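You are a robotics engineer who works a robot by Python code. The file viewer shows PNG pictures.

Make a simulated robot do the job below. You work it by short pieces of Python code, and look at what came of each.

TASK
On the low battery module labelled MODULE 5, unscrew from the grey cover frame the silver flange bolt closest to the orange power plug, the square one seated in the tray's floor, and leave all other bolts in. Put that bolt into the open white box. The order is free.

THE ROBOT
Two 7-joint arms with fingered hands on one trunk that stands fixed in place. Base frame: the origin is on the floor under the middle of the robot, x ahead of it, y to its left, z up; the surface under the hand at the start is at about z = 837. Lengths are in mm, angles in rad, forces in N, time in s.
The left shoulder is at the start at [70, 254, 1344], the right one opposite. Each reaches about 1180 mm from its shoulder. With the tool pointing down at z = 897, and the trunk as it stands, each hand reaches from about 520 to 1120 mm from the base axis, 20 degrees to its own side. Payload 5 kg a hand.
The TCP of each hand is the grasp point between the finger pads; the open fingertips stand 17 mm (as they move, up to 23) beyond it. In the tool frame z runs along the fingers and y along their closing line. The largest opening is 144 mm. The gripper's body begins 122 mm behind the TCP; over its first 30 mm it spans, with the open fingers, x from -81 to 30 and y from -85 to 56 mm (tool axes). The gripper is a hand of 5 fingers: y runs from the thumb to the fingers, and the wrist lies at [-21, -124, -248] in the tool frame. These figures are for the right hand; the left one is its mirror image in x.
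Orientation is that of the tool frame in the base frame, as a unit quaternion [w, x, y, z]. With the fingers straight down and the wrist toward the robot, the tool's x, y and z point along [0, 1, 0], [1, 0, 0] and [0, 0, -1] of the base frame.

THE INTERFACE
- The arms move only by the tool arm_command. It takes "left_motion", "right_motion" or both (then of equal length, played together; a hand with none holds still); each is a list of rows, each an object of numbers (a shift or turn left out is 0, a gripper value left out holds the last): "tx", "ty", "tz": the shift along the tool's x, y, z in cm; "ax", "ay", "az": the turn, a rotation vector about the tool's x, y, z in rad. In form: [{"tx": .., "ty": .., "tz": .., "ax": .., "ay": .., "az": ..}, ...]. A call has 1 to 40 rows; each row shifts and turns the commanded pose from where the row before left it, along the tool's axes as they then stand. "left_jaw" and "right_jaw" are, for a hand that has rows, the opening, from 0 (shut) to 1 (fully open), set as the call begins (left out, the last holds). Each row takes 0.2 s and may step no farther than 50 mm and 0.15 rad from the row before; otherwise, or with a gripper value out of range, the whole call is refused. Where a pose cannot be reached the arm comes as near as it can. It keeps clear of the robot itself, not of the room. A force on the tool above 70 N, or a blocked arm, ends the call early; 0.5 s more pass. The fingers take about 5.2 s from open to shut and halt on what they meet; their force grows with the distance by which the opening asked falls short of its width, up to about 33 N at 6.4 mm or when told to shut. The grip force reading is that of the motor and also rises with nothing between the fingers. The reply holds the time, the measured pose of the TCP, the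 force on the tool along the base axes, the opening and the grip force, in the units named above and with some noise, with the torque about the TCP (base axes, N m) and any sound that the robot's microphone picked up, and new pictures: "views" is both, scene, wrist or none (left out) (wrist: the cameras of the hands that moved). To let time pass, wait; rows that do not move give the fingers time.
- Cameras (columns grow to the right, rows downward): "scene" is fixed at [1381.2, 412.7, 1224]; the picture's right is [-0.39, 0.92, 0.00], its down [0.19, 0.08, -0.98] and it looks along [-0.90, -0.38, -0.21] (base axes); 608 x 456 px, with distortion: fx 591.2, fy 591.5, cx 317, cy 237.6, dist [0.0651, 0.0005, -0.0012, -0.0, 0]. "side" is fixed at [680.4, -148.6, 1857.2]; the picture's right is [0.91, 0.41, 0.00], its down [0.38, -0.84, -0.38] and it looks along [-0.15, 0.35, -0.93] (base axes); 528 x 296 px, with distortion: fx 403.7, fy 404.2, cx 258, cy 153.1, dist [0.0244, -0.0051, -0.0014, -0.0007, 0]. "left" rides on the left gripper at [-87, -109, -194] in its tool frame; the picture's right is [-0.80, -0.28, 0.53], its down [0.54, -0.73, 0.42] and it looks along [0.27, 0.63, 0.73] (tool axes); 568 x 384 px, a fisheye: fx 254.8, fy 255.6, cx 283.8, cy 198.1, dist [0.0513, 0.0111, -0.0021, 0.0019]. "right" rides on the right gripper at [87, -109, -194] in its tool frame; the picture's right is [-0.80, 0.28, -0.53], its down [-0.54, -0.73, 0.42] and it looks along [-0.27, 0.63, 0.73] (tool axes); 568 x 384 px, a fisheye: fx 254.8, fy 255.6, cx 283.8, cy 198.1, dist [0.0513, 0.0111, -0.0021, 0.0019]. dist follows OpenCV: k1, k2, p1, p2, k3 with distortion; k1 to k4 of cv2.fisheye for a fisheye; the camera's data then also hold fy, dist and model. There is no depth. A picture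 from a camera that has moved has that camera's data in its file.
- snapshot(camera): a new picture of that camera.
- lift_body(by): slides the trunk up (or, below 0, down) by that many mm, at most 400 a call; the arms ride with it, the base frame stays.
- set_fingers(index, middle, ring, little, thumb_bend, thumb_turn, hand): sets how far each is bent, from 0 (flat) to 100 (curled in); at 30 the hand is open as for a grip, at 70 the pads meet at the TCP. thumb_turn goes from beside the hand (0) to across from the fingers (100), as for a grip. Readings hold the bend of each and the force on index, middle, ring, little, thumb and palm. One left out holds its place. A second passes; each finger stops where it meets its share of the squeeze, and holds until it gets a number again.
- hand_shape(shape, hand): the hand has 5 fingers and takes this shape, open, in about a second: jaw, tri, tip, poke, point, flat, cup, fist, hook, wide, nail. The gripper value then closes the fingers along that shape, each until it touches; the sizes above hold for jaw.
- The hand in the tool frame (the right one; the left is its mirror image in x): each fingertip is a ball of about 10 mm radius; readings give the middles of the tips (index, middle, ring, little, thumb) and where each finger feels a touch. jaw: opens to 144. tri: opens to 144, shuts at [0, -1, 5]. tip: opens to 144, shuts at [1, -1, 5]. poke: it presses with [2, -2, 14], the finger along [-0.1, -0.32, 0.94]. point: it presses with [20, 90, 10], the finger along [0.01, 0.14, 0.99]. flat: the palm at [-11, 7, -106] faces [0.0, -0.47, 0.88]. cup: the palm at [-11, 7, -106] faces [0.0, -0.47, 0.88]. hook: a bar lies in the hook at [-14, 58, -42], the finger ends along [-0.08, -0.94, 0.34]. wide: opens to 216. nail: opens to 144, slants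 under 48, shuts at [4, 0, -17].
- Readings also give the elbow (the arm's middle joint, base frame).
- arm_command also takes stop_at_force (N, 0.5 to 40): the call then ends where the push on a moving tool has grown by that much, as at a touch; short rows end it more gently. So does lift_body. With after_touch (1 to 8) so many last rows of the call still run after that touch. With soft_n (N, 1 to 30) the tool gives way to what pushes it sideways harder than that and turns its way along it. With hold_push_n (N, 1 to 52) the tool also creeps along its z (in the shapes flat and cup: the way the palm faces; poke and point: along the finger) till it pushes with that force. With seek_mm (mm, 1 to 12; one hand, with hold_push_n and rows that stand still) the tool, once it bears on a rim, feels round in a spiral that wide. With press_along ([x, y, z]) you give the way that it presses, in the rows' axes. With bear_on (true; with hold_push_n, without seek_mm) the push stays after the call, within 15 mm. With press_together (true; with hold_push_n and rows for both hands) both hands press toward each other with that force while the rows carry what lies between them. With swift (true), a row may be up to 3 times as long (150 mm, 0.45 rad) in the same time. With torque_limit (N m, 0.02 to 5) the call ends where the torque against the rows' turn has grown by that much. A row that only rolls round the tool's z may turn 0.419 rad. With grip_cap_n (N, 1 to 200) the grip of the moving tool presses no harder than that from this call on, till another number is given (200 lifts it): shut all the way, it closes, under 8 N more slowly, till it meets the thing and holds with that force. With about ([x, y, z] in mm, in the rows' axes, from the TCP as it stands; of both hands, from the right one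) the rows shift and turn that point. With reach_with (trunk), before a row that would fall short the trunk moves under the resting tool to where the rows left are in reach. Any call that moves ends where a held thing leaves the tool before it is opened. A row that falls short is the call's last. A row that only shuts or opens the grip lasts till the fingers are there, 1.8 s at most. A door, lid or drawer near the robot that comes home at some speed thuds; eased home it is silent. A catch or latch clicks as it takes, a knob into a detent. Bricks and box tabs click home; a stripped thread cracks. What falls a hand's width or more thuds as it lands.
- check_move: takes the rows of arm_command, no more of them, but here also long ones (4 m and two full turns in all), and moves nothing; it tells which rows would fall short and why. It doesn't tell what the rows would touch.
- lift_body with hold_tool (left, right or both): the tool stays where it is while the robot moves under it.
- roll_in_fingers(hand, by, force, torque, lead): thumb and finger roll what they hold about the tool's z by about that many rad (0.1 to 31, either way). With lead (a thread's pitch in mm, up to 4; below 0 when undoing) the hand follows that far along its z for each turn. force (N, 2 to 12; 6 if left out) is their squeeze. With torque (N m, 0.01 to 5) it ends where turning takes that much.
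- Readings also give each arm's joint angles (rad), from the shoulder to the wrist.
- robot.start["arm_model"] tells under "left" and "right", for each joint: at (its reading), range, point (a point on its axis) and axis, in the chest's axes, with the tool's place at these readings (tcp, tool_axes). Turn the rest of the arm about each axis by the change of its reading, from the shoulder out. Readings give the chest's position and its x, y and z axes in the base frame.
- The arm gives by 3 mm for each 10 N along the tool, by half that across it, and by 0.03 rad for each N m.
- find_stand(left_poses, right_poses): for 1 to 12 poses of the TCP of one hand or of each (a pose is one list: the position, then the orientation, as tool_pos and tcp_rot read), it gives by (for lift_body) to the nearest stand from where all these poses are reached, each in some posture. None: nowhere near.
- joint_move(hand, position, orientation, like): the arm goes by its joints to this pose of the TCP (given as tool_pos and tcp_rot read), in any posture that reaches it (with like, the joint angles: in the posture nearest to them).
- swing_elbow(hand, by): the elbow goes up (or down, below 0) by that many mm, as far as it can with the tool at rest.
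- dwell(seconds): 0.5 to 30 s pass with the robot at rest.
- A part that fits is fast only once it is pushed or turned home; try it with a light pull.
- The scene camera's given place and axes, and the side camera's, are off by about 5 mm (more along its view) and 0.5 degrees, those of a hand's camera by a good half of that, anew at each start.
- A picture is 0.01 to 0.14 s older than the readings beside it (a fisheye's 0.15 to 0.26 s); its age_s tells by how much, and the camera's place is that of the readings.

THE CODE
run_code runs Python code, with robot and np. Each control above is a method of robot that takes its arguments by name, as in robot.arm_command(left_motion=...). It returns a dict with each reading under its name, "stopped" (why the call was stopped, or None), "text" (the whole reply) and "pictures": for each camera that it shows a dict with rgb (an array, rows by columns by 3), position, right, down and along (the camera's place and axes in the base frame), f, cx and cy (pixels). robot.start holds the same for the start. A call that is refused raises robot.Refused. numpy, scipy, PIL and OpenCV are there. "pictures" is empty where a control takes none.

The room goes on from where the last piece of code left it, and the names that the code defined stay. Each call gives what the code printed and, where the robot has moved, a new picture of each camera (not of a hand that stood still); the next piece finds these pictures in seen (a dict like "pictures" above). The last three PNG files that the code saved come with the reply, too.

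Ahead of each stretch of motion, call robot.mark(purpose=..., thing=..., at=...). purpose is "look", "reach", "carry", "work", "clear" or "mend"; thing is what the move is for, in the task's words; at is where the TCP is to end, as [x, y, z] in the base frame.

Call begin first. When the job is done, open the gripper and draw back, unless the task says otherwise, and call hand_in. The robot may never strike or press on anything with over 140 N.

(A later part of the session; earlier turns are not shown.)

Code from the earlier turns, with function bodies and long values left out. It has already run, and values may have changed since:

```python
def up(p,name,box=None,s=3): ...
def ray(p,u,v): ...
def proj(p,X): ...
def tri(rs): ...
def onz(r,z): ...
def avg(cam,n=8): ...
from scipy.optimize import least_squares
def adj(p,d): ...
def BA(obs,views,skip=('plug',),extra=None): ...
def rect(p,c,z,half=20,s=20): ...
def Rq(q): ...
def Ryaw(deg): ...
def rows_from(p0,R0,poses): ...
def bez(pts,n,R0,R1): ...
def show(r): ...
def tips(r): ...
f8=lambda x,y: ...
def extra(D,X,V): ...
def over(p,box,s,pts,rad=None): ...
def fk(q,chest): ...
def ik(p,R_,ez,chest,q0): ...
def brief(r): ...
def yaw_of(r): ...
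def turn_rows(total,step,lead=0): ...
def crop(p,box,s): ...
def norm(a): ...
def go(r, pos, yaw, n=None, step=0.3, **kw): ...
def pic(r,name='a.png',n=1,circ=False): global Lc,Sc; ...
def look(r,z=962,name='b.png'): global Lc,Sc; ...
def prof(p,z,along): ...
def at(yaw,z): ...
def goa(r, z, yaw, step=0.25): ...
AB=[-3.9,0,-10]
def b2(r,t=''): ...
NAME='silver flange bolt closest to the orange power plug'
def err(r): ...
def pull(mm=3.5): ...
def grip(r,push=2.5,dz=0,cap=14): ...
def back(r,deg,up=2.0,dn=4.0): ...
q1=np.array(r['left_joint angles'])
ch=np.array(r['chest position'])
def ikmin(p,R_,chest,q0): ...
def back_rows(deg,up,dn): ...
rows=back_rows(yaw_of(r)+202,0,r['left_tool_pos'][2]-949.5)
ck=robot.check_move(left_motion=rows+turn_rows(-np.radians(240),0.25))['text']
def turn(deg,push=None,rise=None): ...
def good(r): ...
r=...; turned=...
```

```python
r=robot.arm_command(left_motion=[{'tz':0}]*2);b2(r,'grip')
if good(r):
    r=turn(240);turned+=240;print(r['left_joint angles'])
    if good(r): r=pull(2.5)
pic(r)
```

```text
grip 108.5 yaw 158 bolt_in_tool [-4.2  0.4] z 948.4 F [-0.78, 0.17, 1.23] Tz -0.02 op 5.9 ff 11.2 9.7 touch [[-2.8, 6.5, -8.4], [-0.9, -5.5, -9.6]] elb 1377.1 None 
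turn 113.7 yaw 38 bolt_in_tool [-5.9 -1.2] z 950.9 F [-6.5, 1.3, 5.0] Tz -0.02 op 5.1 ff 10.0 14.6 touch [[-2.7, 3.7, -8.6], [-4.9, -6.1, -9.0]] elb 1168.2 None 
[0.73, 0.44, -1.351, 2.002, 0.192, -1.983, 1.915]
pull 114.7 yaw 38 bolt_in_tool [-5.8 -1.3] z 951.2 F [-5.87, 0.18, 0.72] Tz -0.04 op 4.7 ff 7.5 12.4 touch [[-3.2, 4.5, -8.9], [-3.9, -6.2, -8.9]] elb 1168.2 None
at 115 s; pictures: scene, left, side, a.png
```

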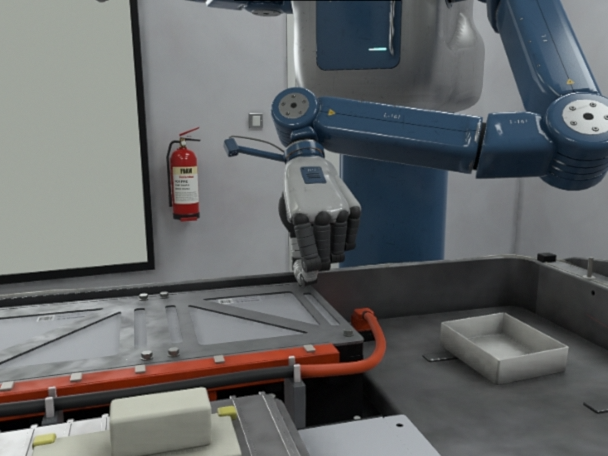

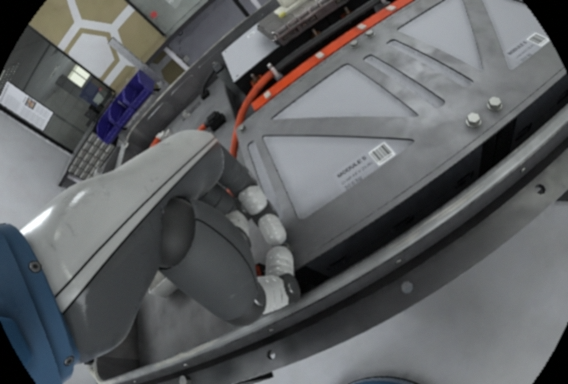

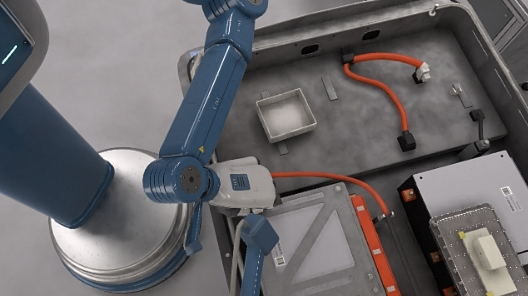

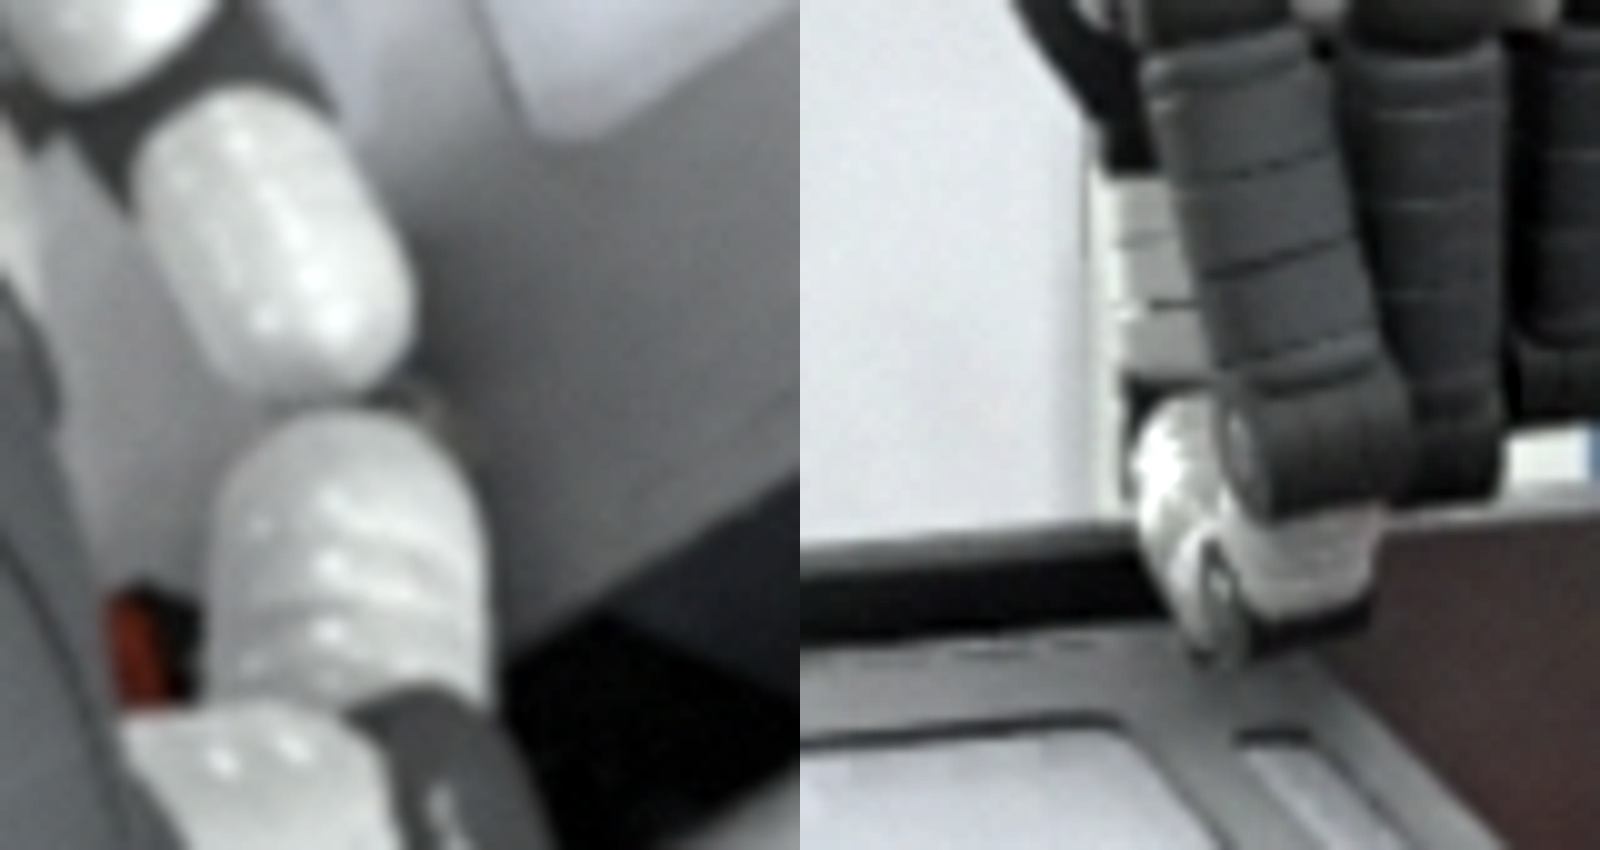

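```python
def fz(r): return r.get('left_mean force',r['left_ft_force'])[2]
def pull(r):
    mm=float(np.clip((fz(r)+3.2)/1.7,1,6))
    f=Rq(r['left_tcp_rot']).inv().apply(r['left_ft_force'])*0.15
    r=robot.arm_command(left_motion=[{'tx':f[0]/20,'ty':f[1]/20,'tz':-mm/20}]*2+[{'tz':0}]*3);b2(r,'pull');return r
def back(r,deg,up,dn):
    r=robot.arm_command(left_motion=[{'az':0.002},{'az':0.004},{'az':0.01}]+back_rows(deg-0.9,up,dn),left_jaw=0.15,about=AB);b2(r,'back');return r
def grip(r,z,cap=14):
    e=np.clip(err(r)*0.5,-1.5,1.5);dz=float(np.clip((r['left_tool_pos'][2]-z)*0.8,-2,3))
    r=robot.arm_command(left_motion=[{'tx':e[0]/10,'ty':e[1]/10,'tz':dz/10}]+[{'tz':0}]*5,left_jaw=0,grip_cap_n=cap);b2(r,'grip');return r
r=pull(r)
if fz(r)<-1.5:
    robot.mark(purpose='work',thing=NAME,at=[576.5,50,949])
    r=back(r,240,1.0,5.0)
    look(r,964)
pic(r)
```

```text
pull 115.8 yaw 38 bolt_in_tool [-4.1 -0.6] z 952.5 F [-3.71, 0.67, -3.51] Tz -0.02 op 3.3 ff 7.4 10.2 touch [[-3.2, 4.0, -8.2], [-2.6, -5.6, -6.8]] elb 1168.2 None 
back 121.6 yaw 158 bolt_in_tool [-3.8  0.2] z 949.2 F [1.2, 0.1, 0.3] Tz -0.01 op 21.4 ff 0.0 0.1 touch [] elb 1366.8 None
at 122 s; pictures: scene, left, side, b.png, a.png
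```

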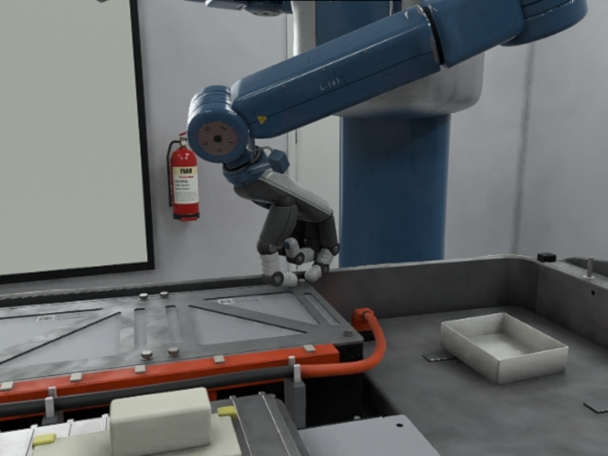

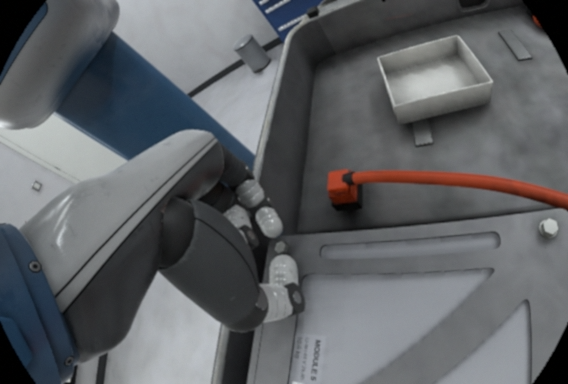

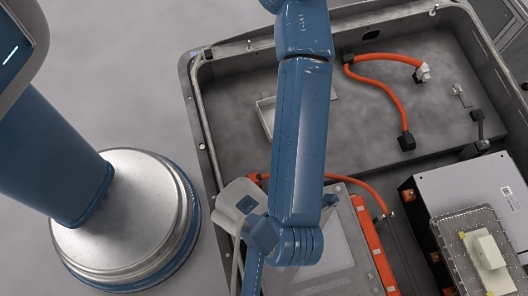

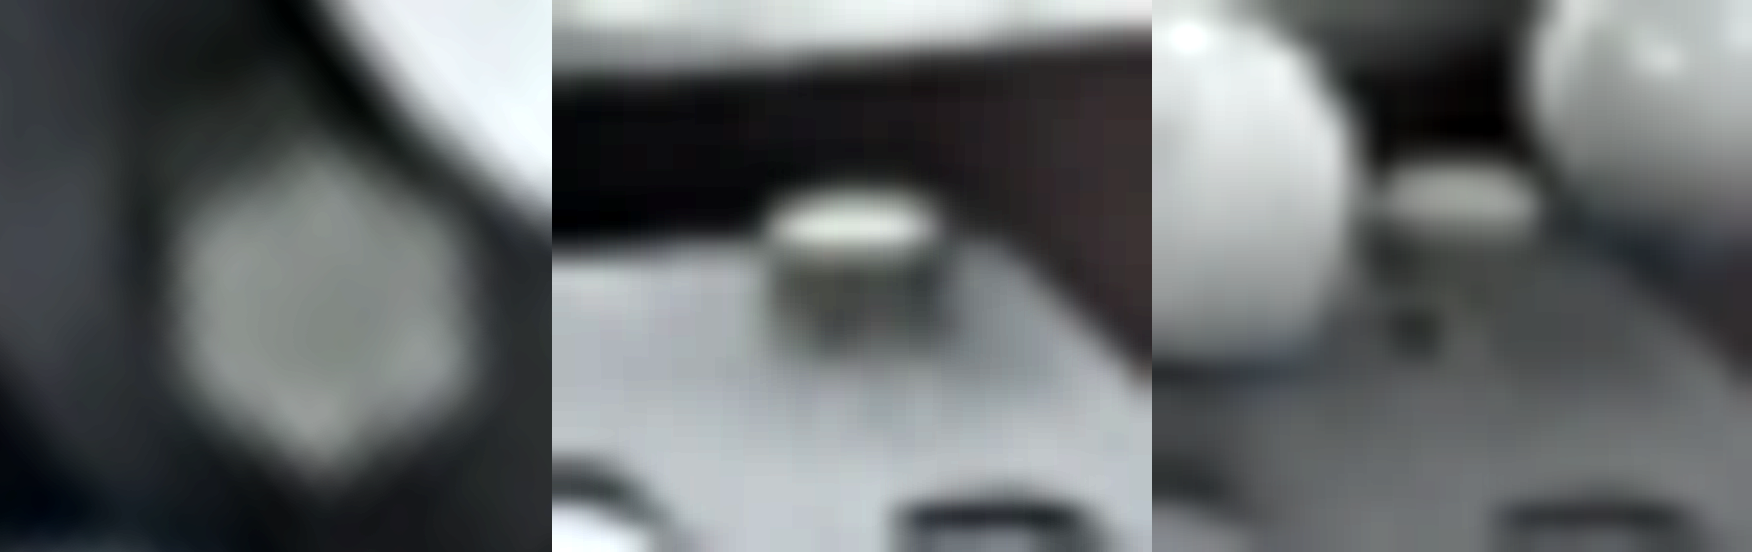

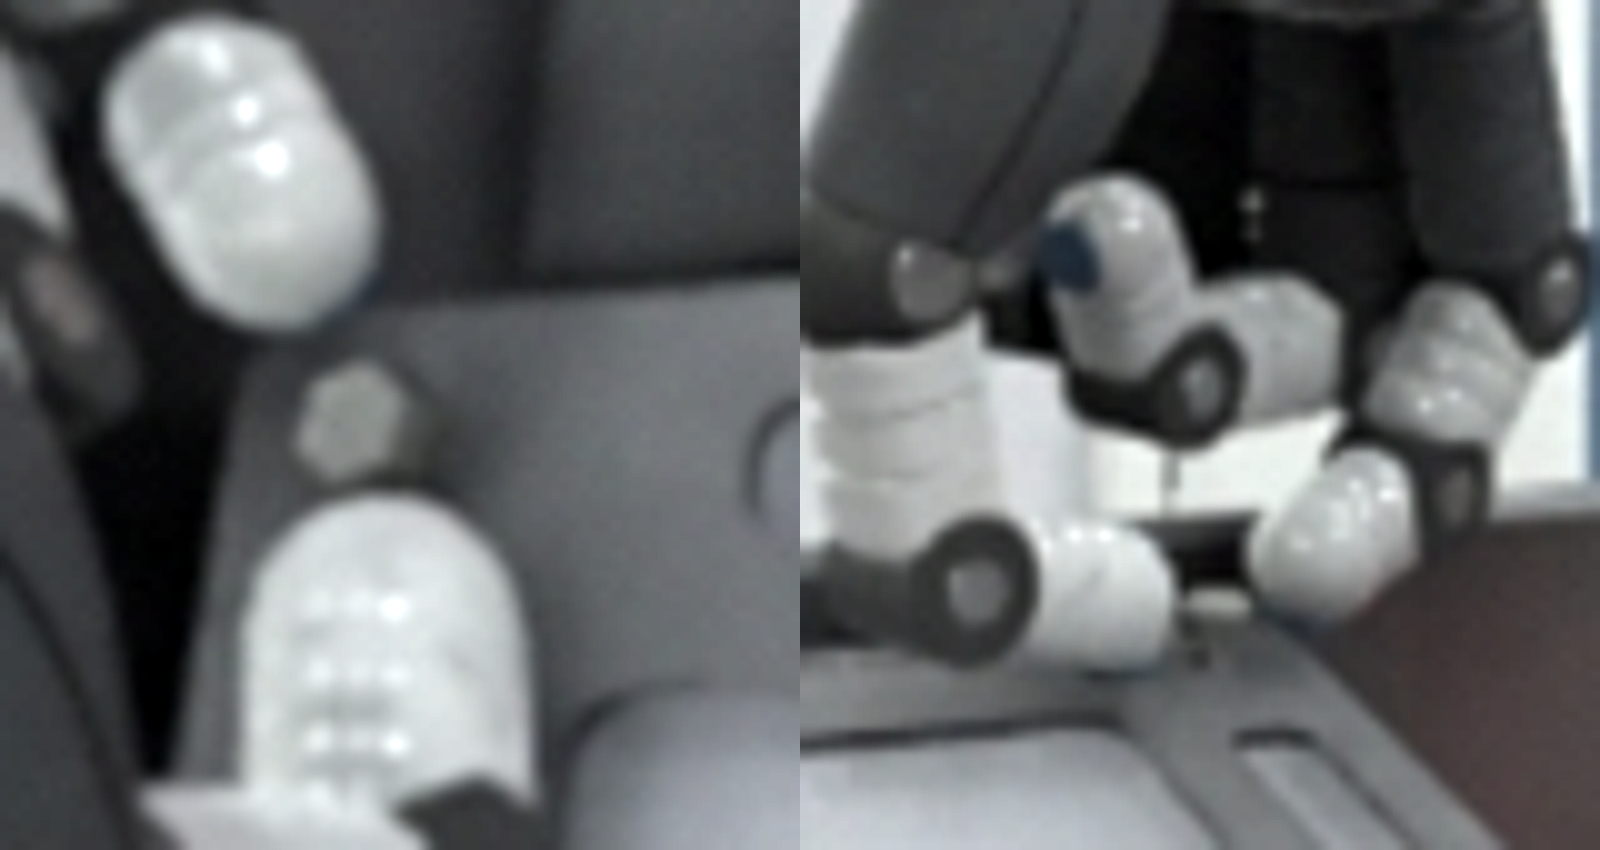

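```python
def stroke(r,z):
    global turned
    robot.mark(purpose='work',thing=NAME,at=[575.5,57,z+1])
    r=grip(r,z)
    if not good(r): return r,'bad grip'
    r=turn(240,rise=1.7);turned+=240
    if r['stopped'] or not good(r): return r,'turn problem'
    r=pull(r)
    if fz(r)>-1.5: return r,'maybe free'
    if r['left_elbow'][2]<1100: return r,'elbow low'
    robot.mark(purpose='work',thing=NAME,at=[576.5,50,z+1])
    r=back(r,240,1.0,float(np.clip(r['left_tool_pos'][2]+1.7-(z+1.2),0,5)))
    if r['stopped'] or np.abs(err(r)).max()>3.5: return r,'back problem'
    return r,None
for i in range(2):
    r,why=stroke(r,948);print('turns',turned/360,why,r['left_elbow'])
    if why: break
look(r,962+turned/360);pic(r)
```

```text
grip 123.3 yaw 158 bolt_in_tool [-3.8 -0. ] z 947.6 F [-1.42, 0.52, 0.23] Tz -0.01 op 4.8 ff 16.4 10.4 touch [[-2.7, 7.0, -8.3], [-2.3, -6.5, -7.8]] elb 1362.6 None 
turn 128.5 yaw 38 bolt_in_tool [-5.5 -0.5] z 949.2 F [-0.5, 0.3, -0.8] Tz 0.01 op 3.5 ff 7.6 4.7 touch [[-2.4, 5.0, -9.4], [-4.7, -5.6, -12.2]] elb 1150.2 None 
pull 129.6 yaw 38 bolt_in_tool [-5.3 -0.4] z 949.3 F [0.49, 1.39, -2.64] Tz 0.01 op 3.0 ff 9.2 3.4 touch [[-3.5, 5.5, -7.7], [-4.2, -5.7, -12.3]] elb 1150.2 None 
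back 134.5 yaw 158 bolt_in_tool [-3.3 -2.1] z 951.1 F [-0.5, 0.2, -0.5] Tz -0.03 op 21.8 ff 0.1 0.0 touch [] elb 1361.9 None 
turns 2.5833333333333335 None [510.1, 351.8, 1361.9]
grip 136.2 yaw 158 bolt_in_tool [-5.  -0.9] z 948.8 F [-1.61, 0.23, 0.43] Tz 0.01 op 5.3 ff 10.5 8.7 touch [[-4.1, 6.4, -10.4], [-3.4, -6.4, -10.4]] elb 1357.9 None 
turn 141.3 yaw 38 bolt_in_tool [-3.9  1.3] z 951.8 F [-1.9, 3.2, 0.6] Tz 0.02 op 1.9 ff 14.9 12.0 touch [[-3.0, 4.8, -11.1], [-2.4, -5.7, -7.8]] elb 1145.0 None 
turns 3.25 turn problem [344.4, 416.2, 1145.0]
at 141 s; pictures: scene, left, side, b.png, a.png
```

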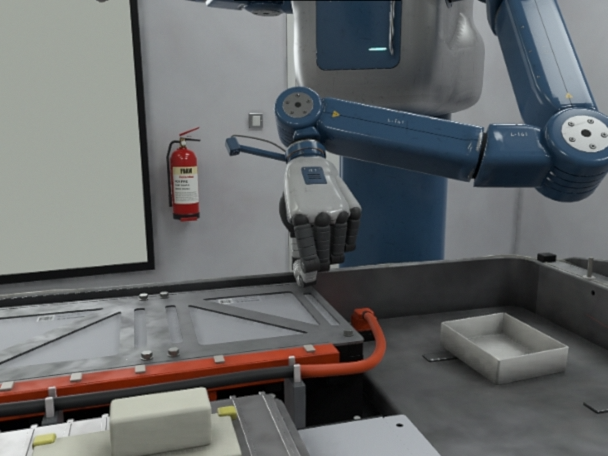

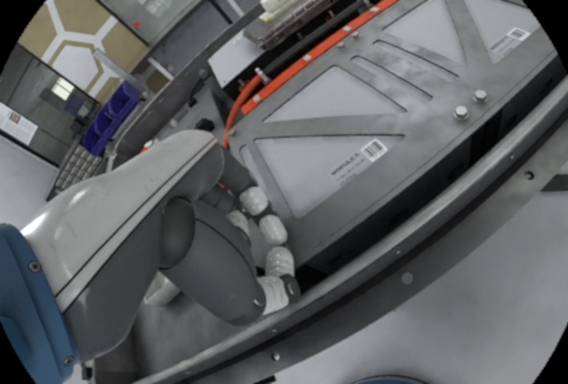

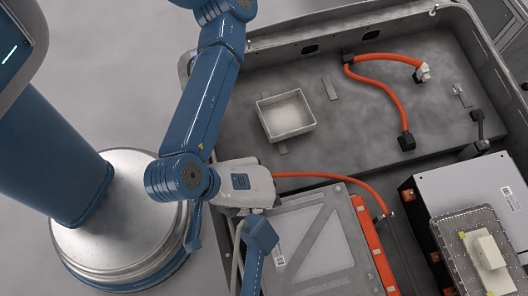

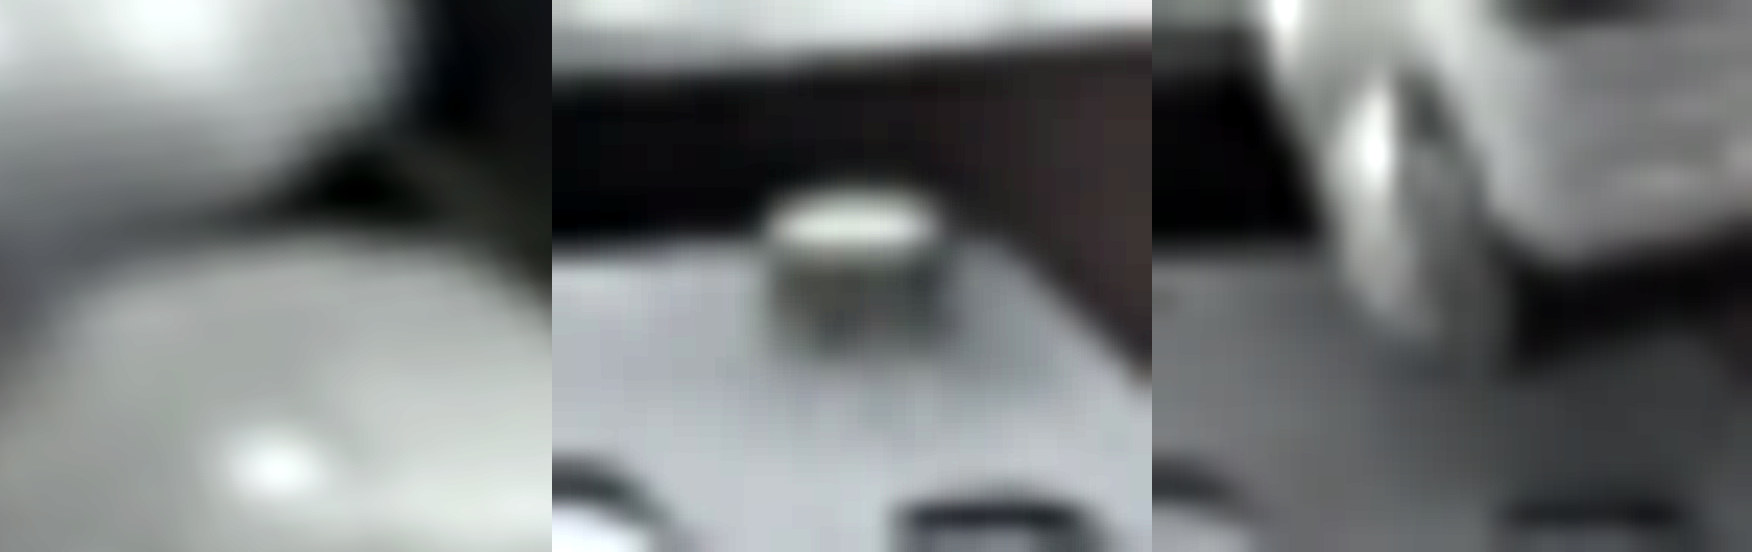

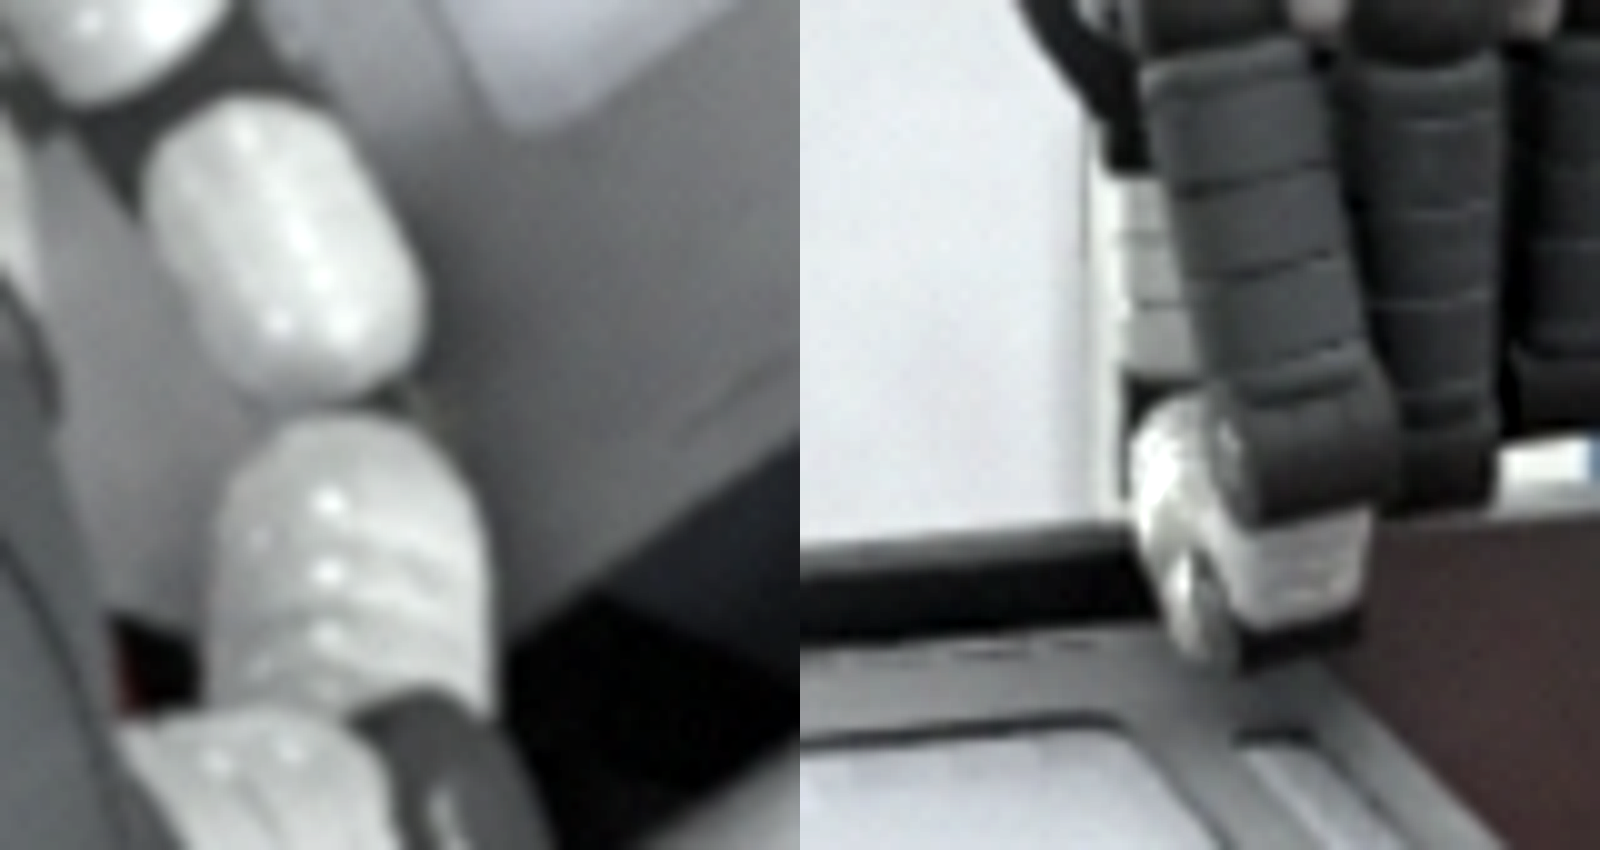

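```python
def good(r): return min(r['left_finger forces'][0],r['left_finger forces'][4])>2.5
r=pull(r)
if fz(r)<-1.5:
    robot.mark(purpose='work',thing=NAME,at=[576.5,50,949])
    r=back(r,240,1.0,5.5)
look(r,962+turned/360);pic(r)
```

```text
pull 142.3 yaw 37 bolt_in_tool [-4.   1.1] z 952.0 F [-2.17, 0.43, -4.77] Tz 0.01 op 1.7 ff 17.3 12.1 touch [[-1.6, 4.8, -10.3], [-3.0, -6.0, -7.3]] elb 1144.2 None 
back 147.4 yaw 158 bolt_in_tool [-3.8 -0.1] z 947.4 F [0.0, -0.2, 0.7] Tz 0.0 op 22.4 ff 0.0 0.1 touch [] elb 1353.2 None
at 147 s; pictures: scene, left, side, b.png, a.png
```

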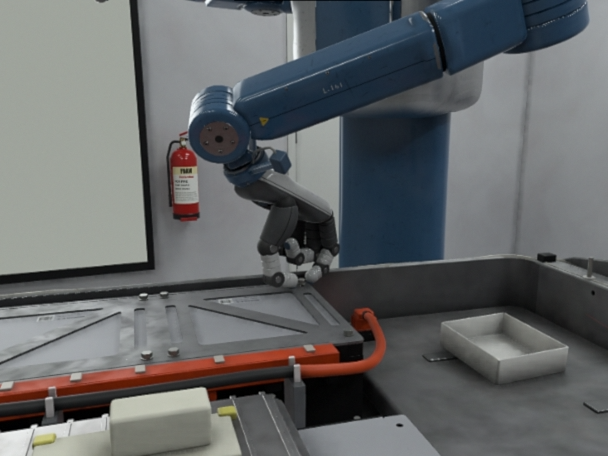

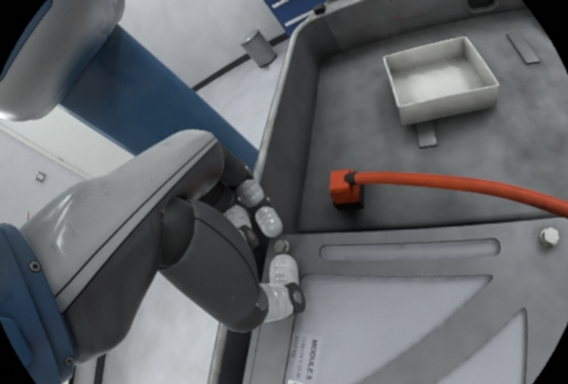

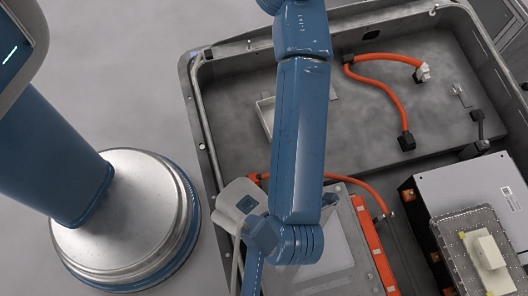

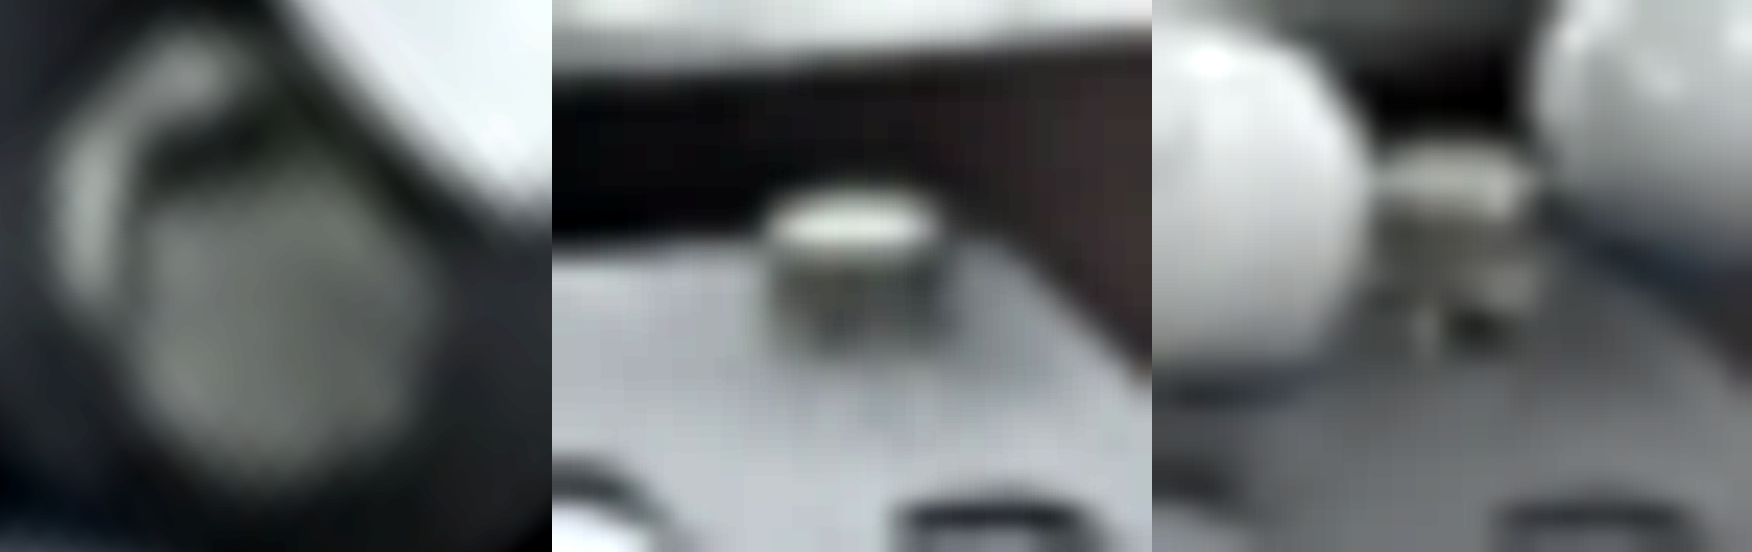

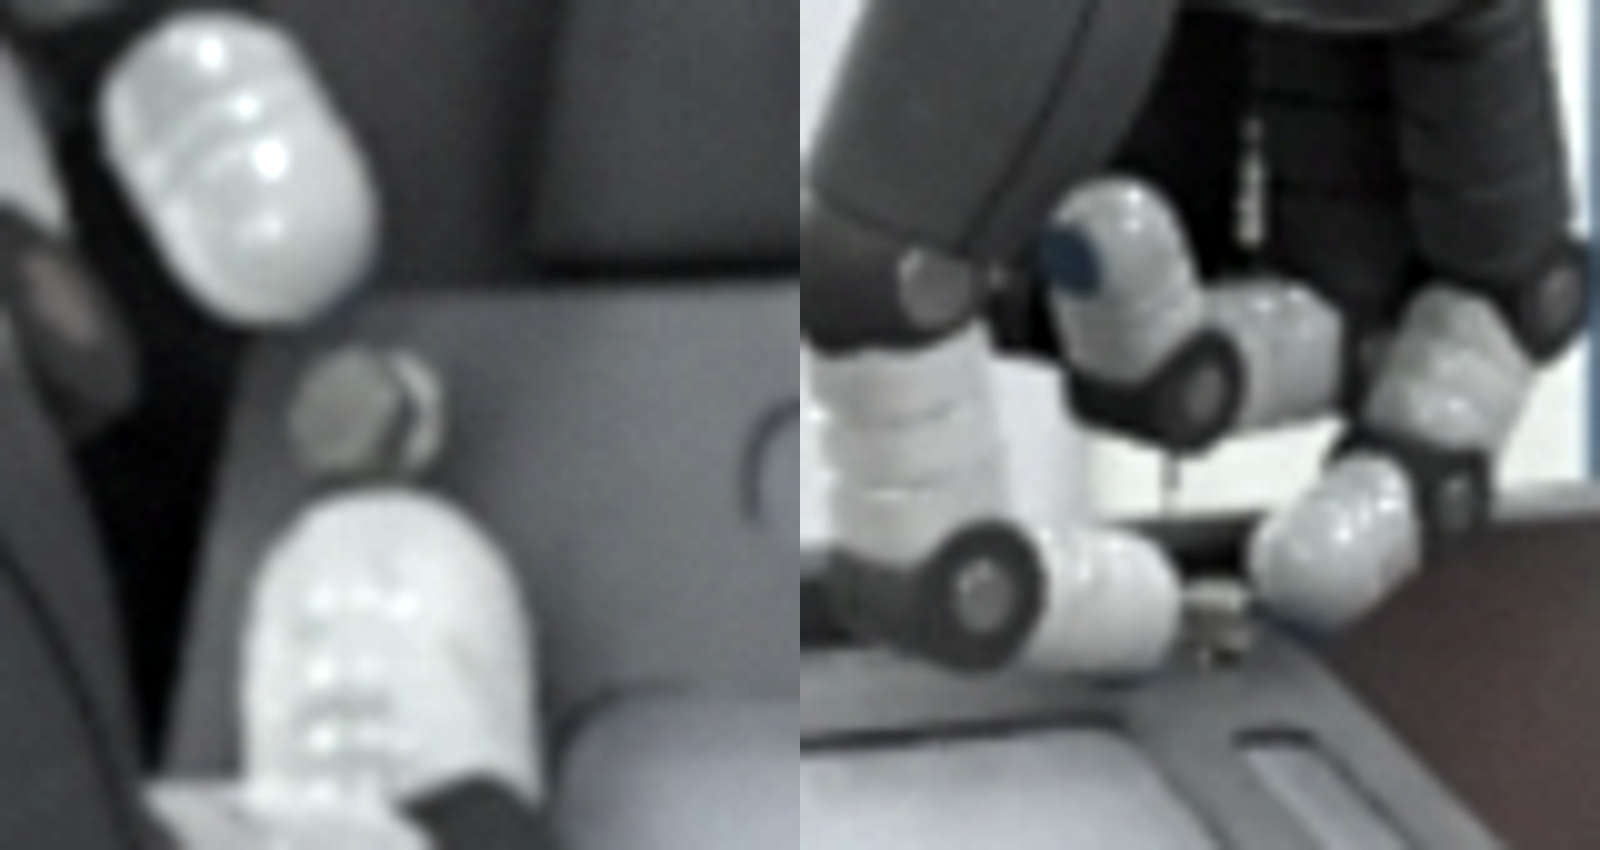

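```python
def stroke(r):
    global turned
    z=max(947.5,943.8+turned/360);zn=max(947.8,943.8+(turned+240)/360)
    robot.mark(purpose='work',thing=NAME,at=[575.5,57,z+1])
    r=grip(r,z,cap=12)
    if not good(r): return r,'bad grip'
    r=turn(240,rise=1.2);turned+=240
    if r['stopped'] or not good(r): return r,'turn problem'
    r=pull(r)
    if fz(r)>-1.5: return r,'maybe free'
    if r['left_elbow'][2]<1100: return r,'elbow low'
    robot.mark(purpose='work',thing=NAME,at=[576.5,50,zn])
    r=back(r,240,1.0,float(np.clip(r['left_tool_pos'][2]+2.0-zn,0,5.5)))
    if r['stopped'] or np.abs(err(r)).max()>3.5: return r,'back problem'
    return r,None
for i in range(2):
    r,why=stroke(r);print('turns',turned/360,why,r['left_elbow'])
    if why: break
look(r,962+turned/360);pic(r)
```

```text
grip 149.8 yaw 158 bolt_in_tool [-3.4 -0.3] z 948.6 F [-2.58, 0.75, 1.6] Tz 0.02 op 6.3 ff 8.6 3.7 touch [[-2.7, 5.6, -10.4], [-4.8, -6.2, -11.7]] elb 1356.1 None 
turn 155.1 yaw 38 bolt_in_tool [-6.2  0.7] z 950.5 F [-2.4, 2.0, 0.0] Tz 0.0 op 3.6 ff 9.8 7.0 touch [[-2.8, 5.5, -9.6], [-4.3, -6.2, -9.5]] elb 1150.8 None 
pull 156.6 yaw 38 bolt_in_tool [-3.9  1.1] z 951.6 F [-2.08, 1.11, -1.55] Tz 0.0 op 2.3 ff 11.8 10.0 touch [[-3.4, 5.2, -8.8], [-2.9, -6.6, -8.0]] elb 1152.7 None 
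back 161.5 yaw 158 bolt_in_tool [-3.6 -0.8] z 948.6 F [-0.1, 0.3, -0.2] Tz -0.01 op 22.1 ff 0.1 0.0 touch [] elb 1357.1 None 
turns 3.9166666666666665 None [509.6, 351.3, 1357.1]
grip 163.7 yaw 158 bolt_in_tool [-3.9 -1. ] z 949.0 F [-3.97, 1.36, 3.12] Tz 0.02 op 5.9 ff 7.6 2.7 touch [[-3.3, 6.3, -10.3], [-4.3, -5.8, -13.6]] elb 1359.9 None 
turn 168.8 yaw 38 bolt_in_tool [-4.4  0.4] z 949.6 F [-0.7, 0.8, 2.9] Tz 0.01 op 1.6 ff 12.0 12.9 touch [[-4.3, 4.3, -13.0], [-3.9, -5.0, -12.4]] elb 1145.0 None 
pull 169.8 yaw 38 bolt_in_tool [-4.7  1.1] z 950.3 F [1.45, 1.09, -4.12] Tz 0.01 op 0.4 ff 17.5 17.5 touch [[-3.2, 3.8, -11.8], [-3.8, -7.2, -10.8]] elb 1147.3 None 
back 175.7 yaw 158 bolt_in_tool [-4.6 -0.6] z 949.1 F [0.0, -0.4, 0.3] Tz 0.01 op 22.3 ff 0.0 0.0 touch [] elb 1354.1 None 
turns 4.583333333333333 None [510.0, 352.7, 1354.1]
at 176 s; pictures: scene, side, b.png, a.png
```

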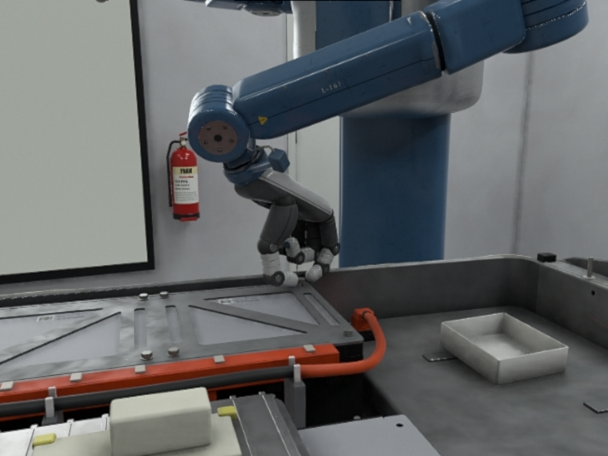

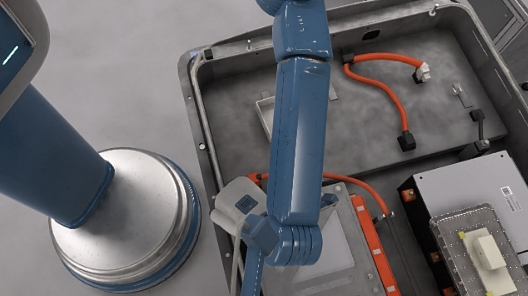

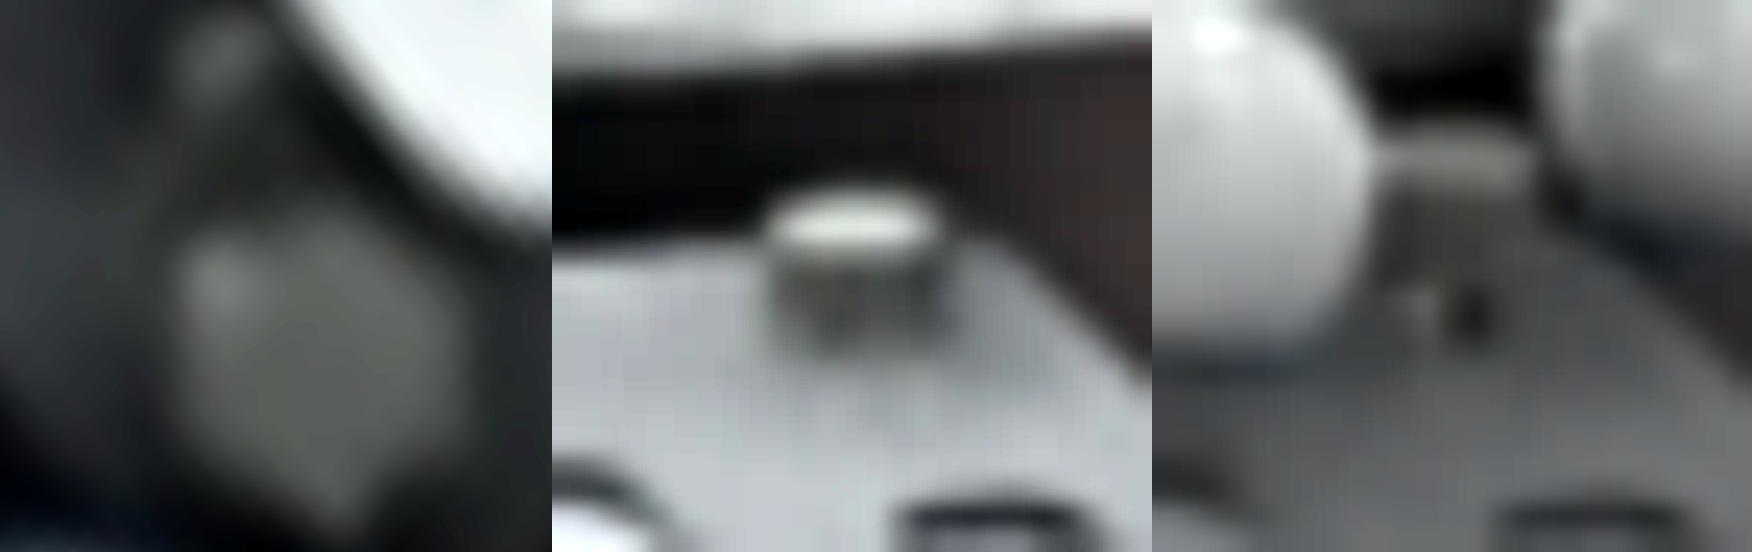

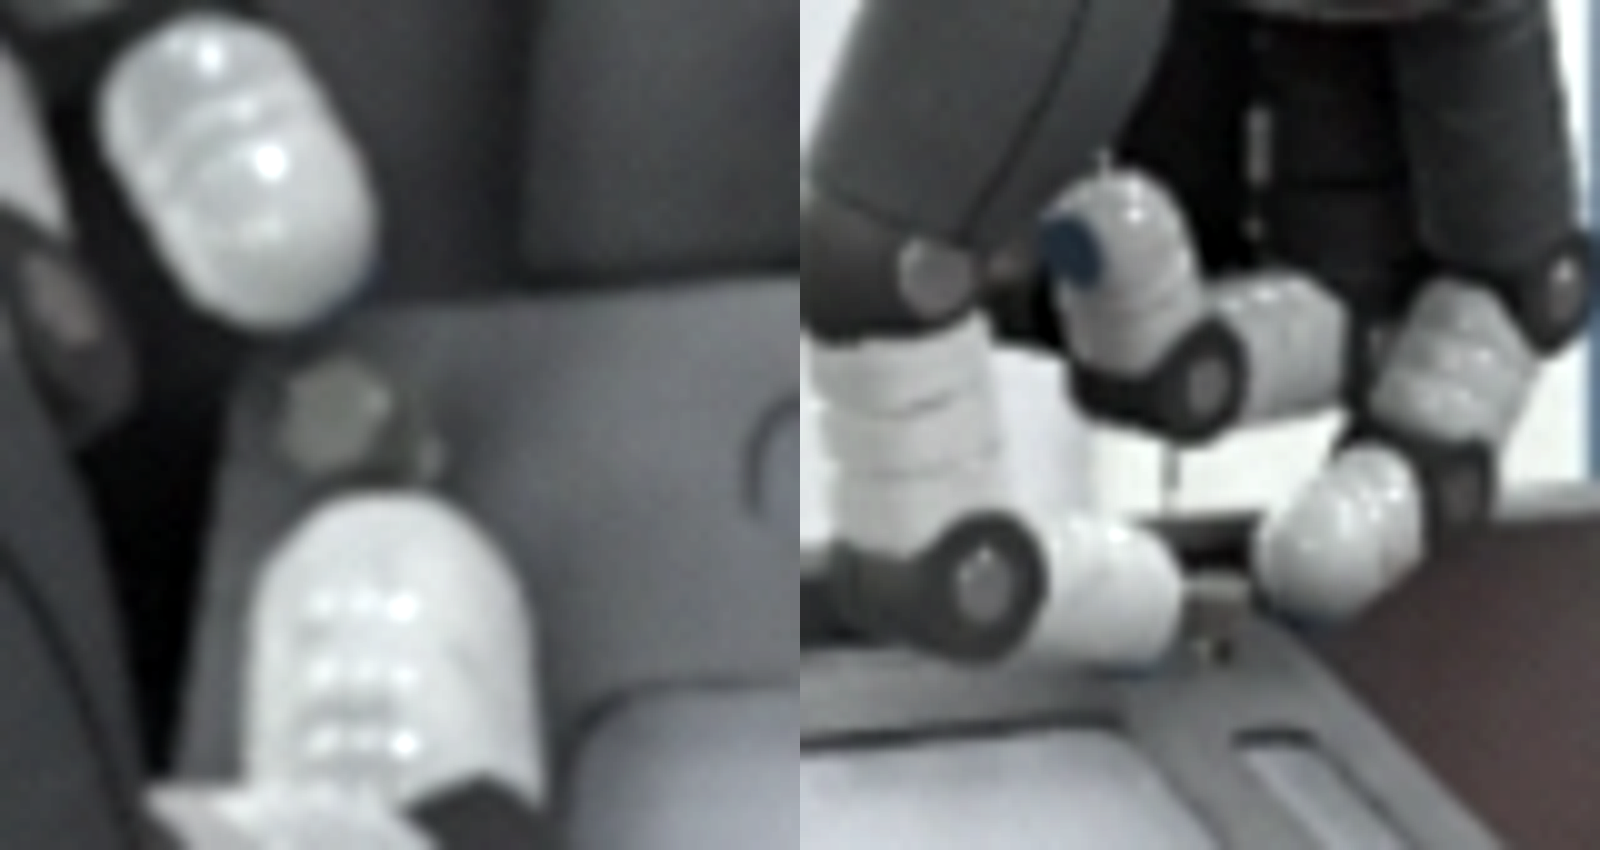

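```python
for i in range(3):
    r,why=stroke(r);print('turns',turned/360,why,r['left_elbow'])
    if why: break
look(r,962+turned/360);pic(r)
```

```text
grip 178.0 yaw 158 bolt_in_tool [-4.8  0. ] z 948.9 F [-1.38, 0.37, 1.96] Tz 0.02 op 7.9 ff 8.2 2.1 touch [[-3.3, 6.8, -10.6], [-5.5, -5.5, -15.0]] elb 1356.3 None 
turns 4.583333333333333 bad grip [510.1, 351.1, 1356.3]
at 178 s; pictures: scene, left, side, b.png, a.png
```

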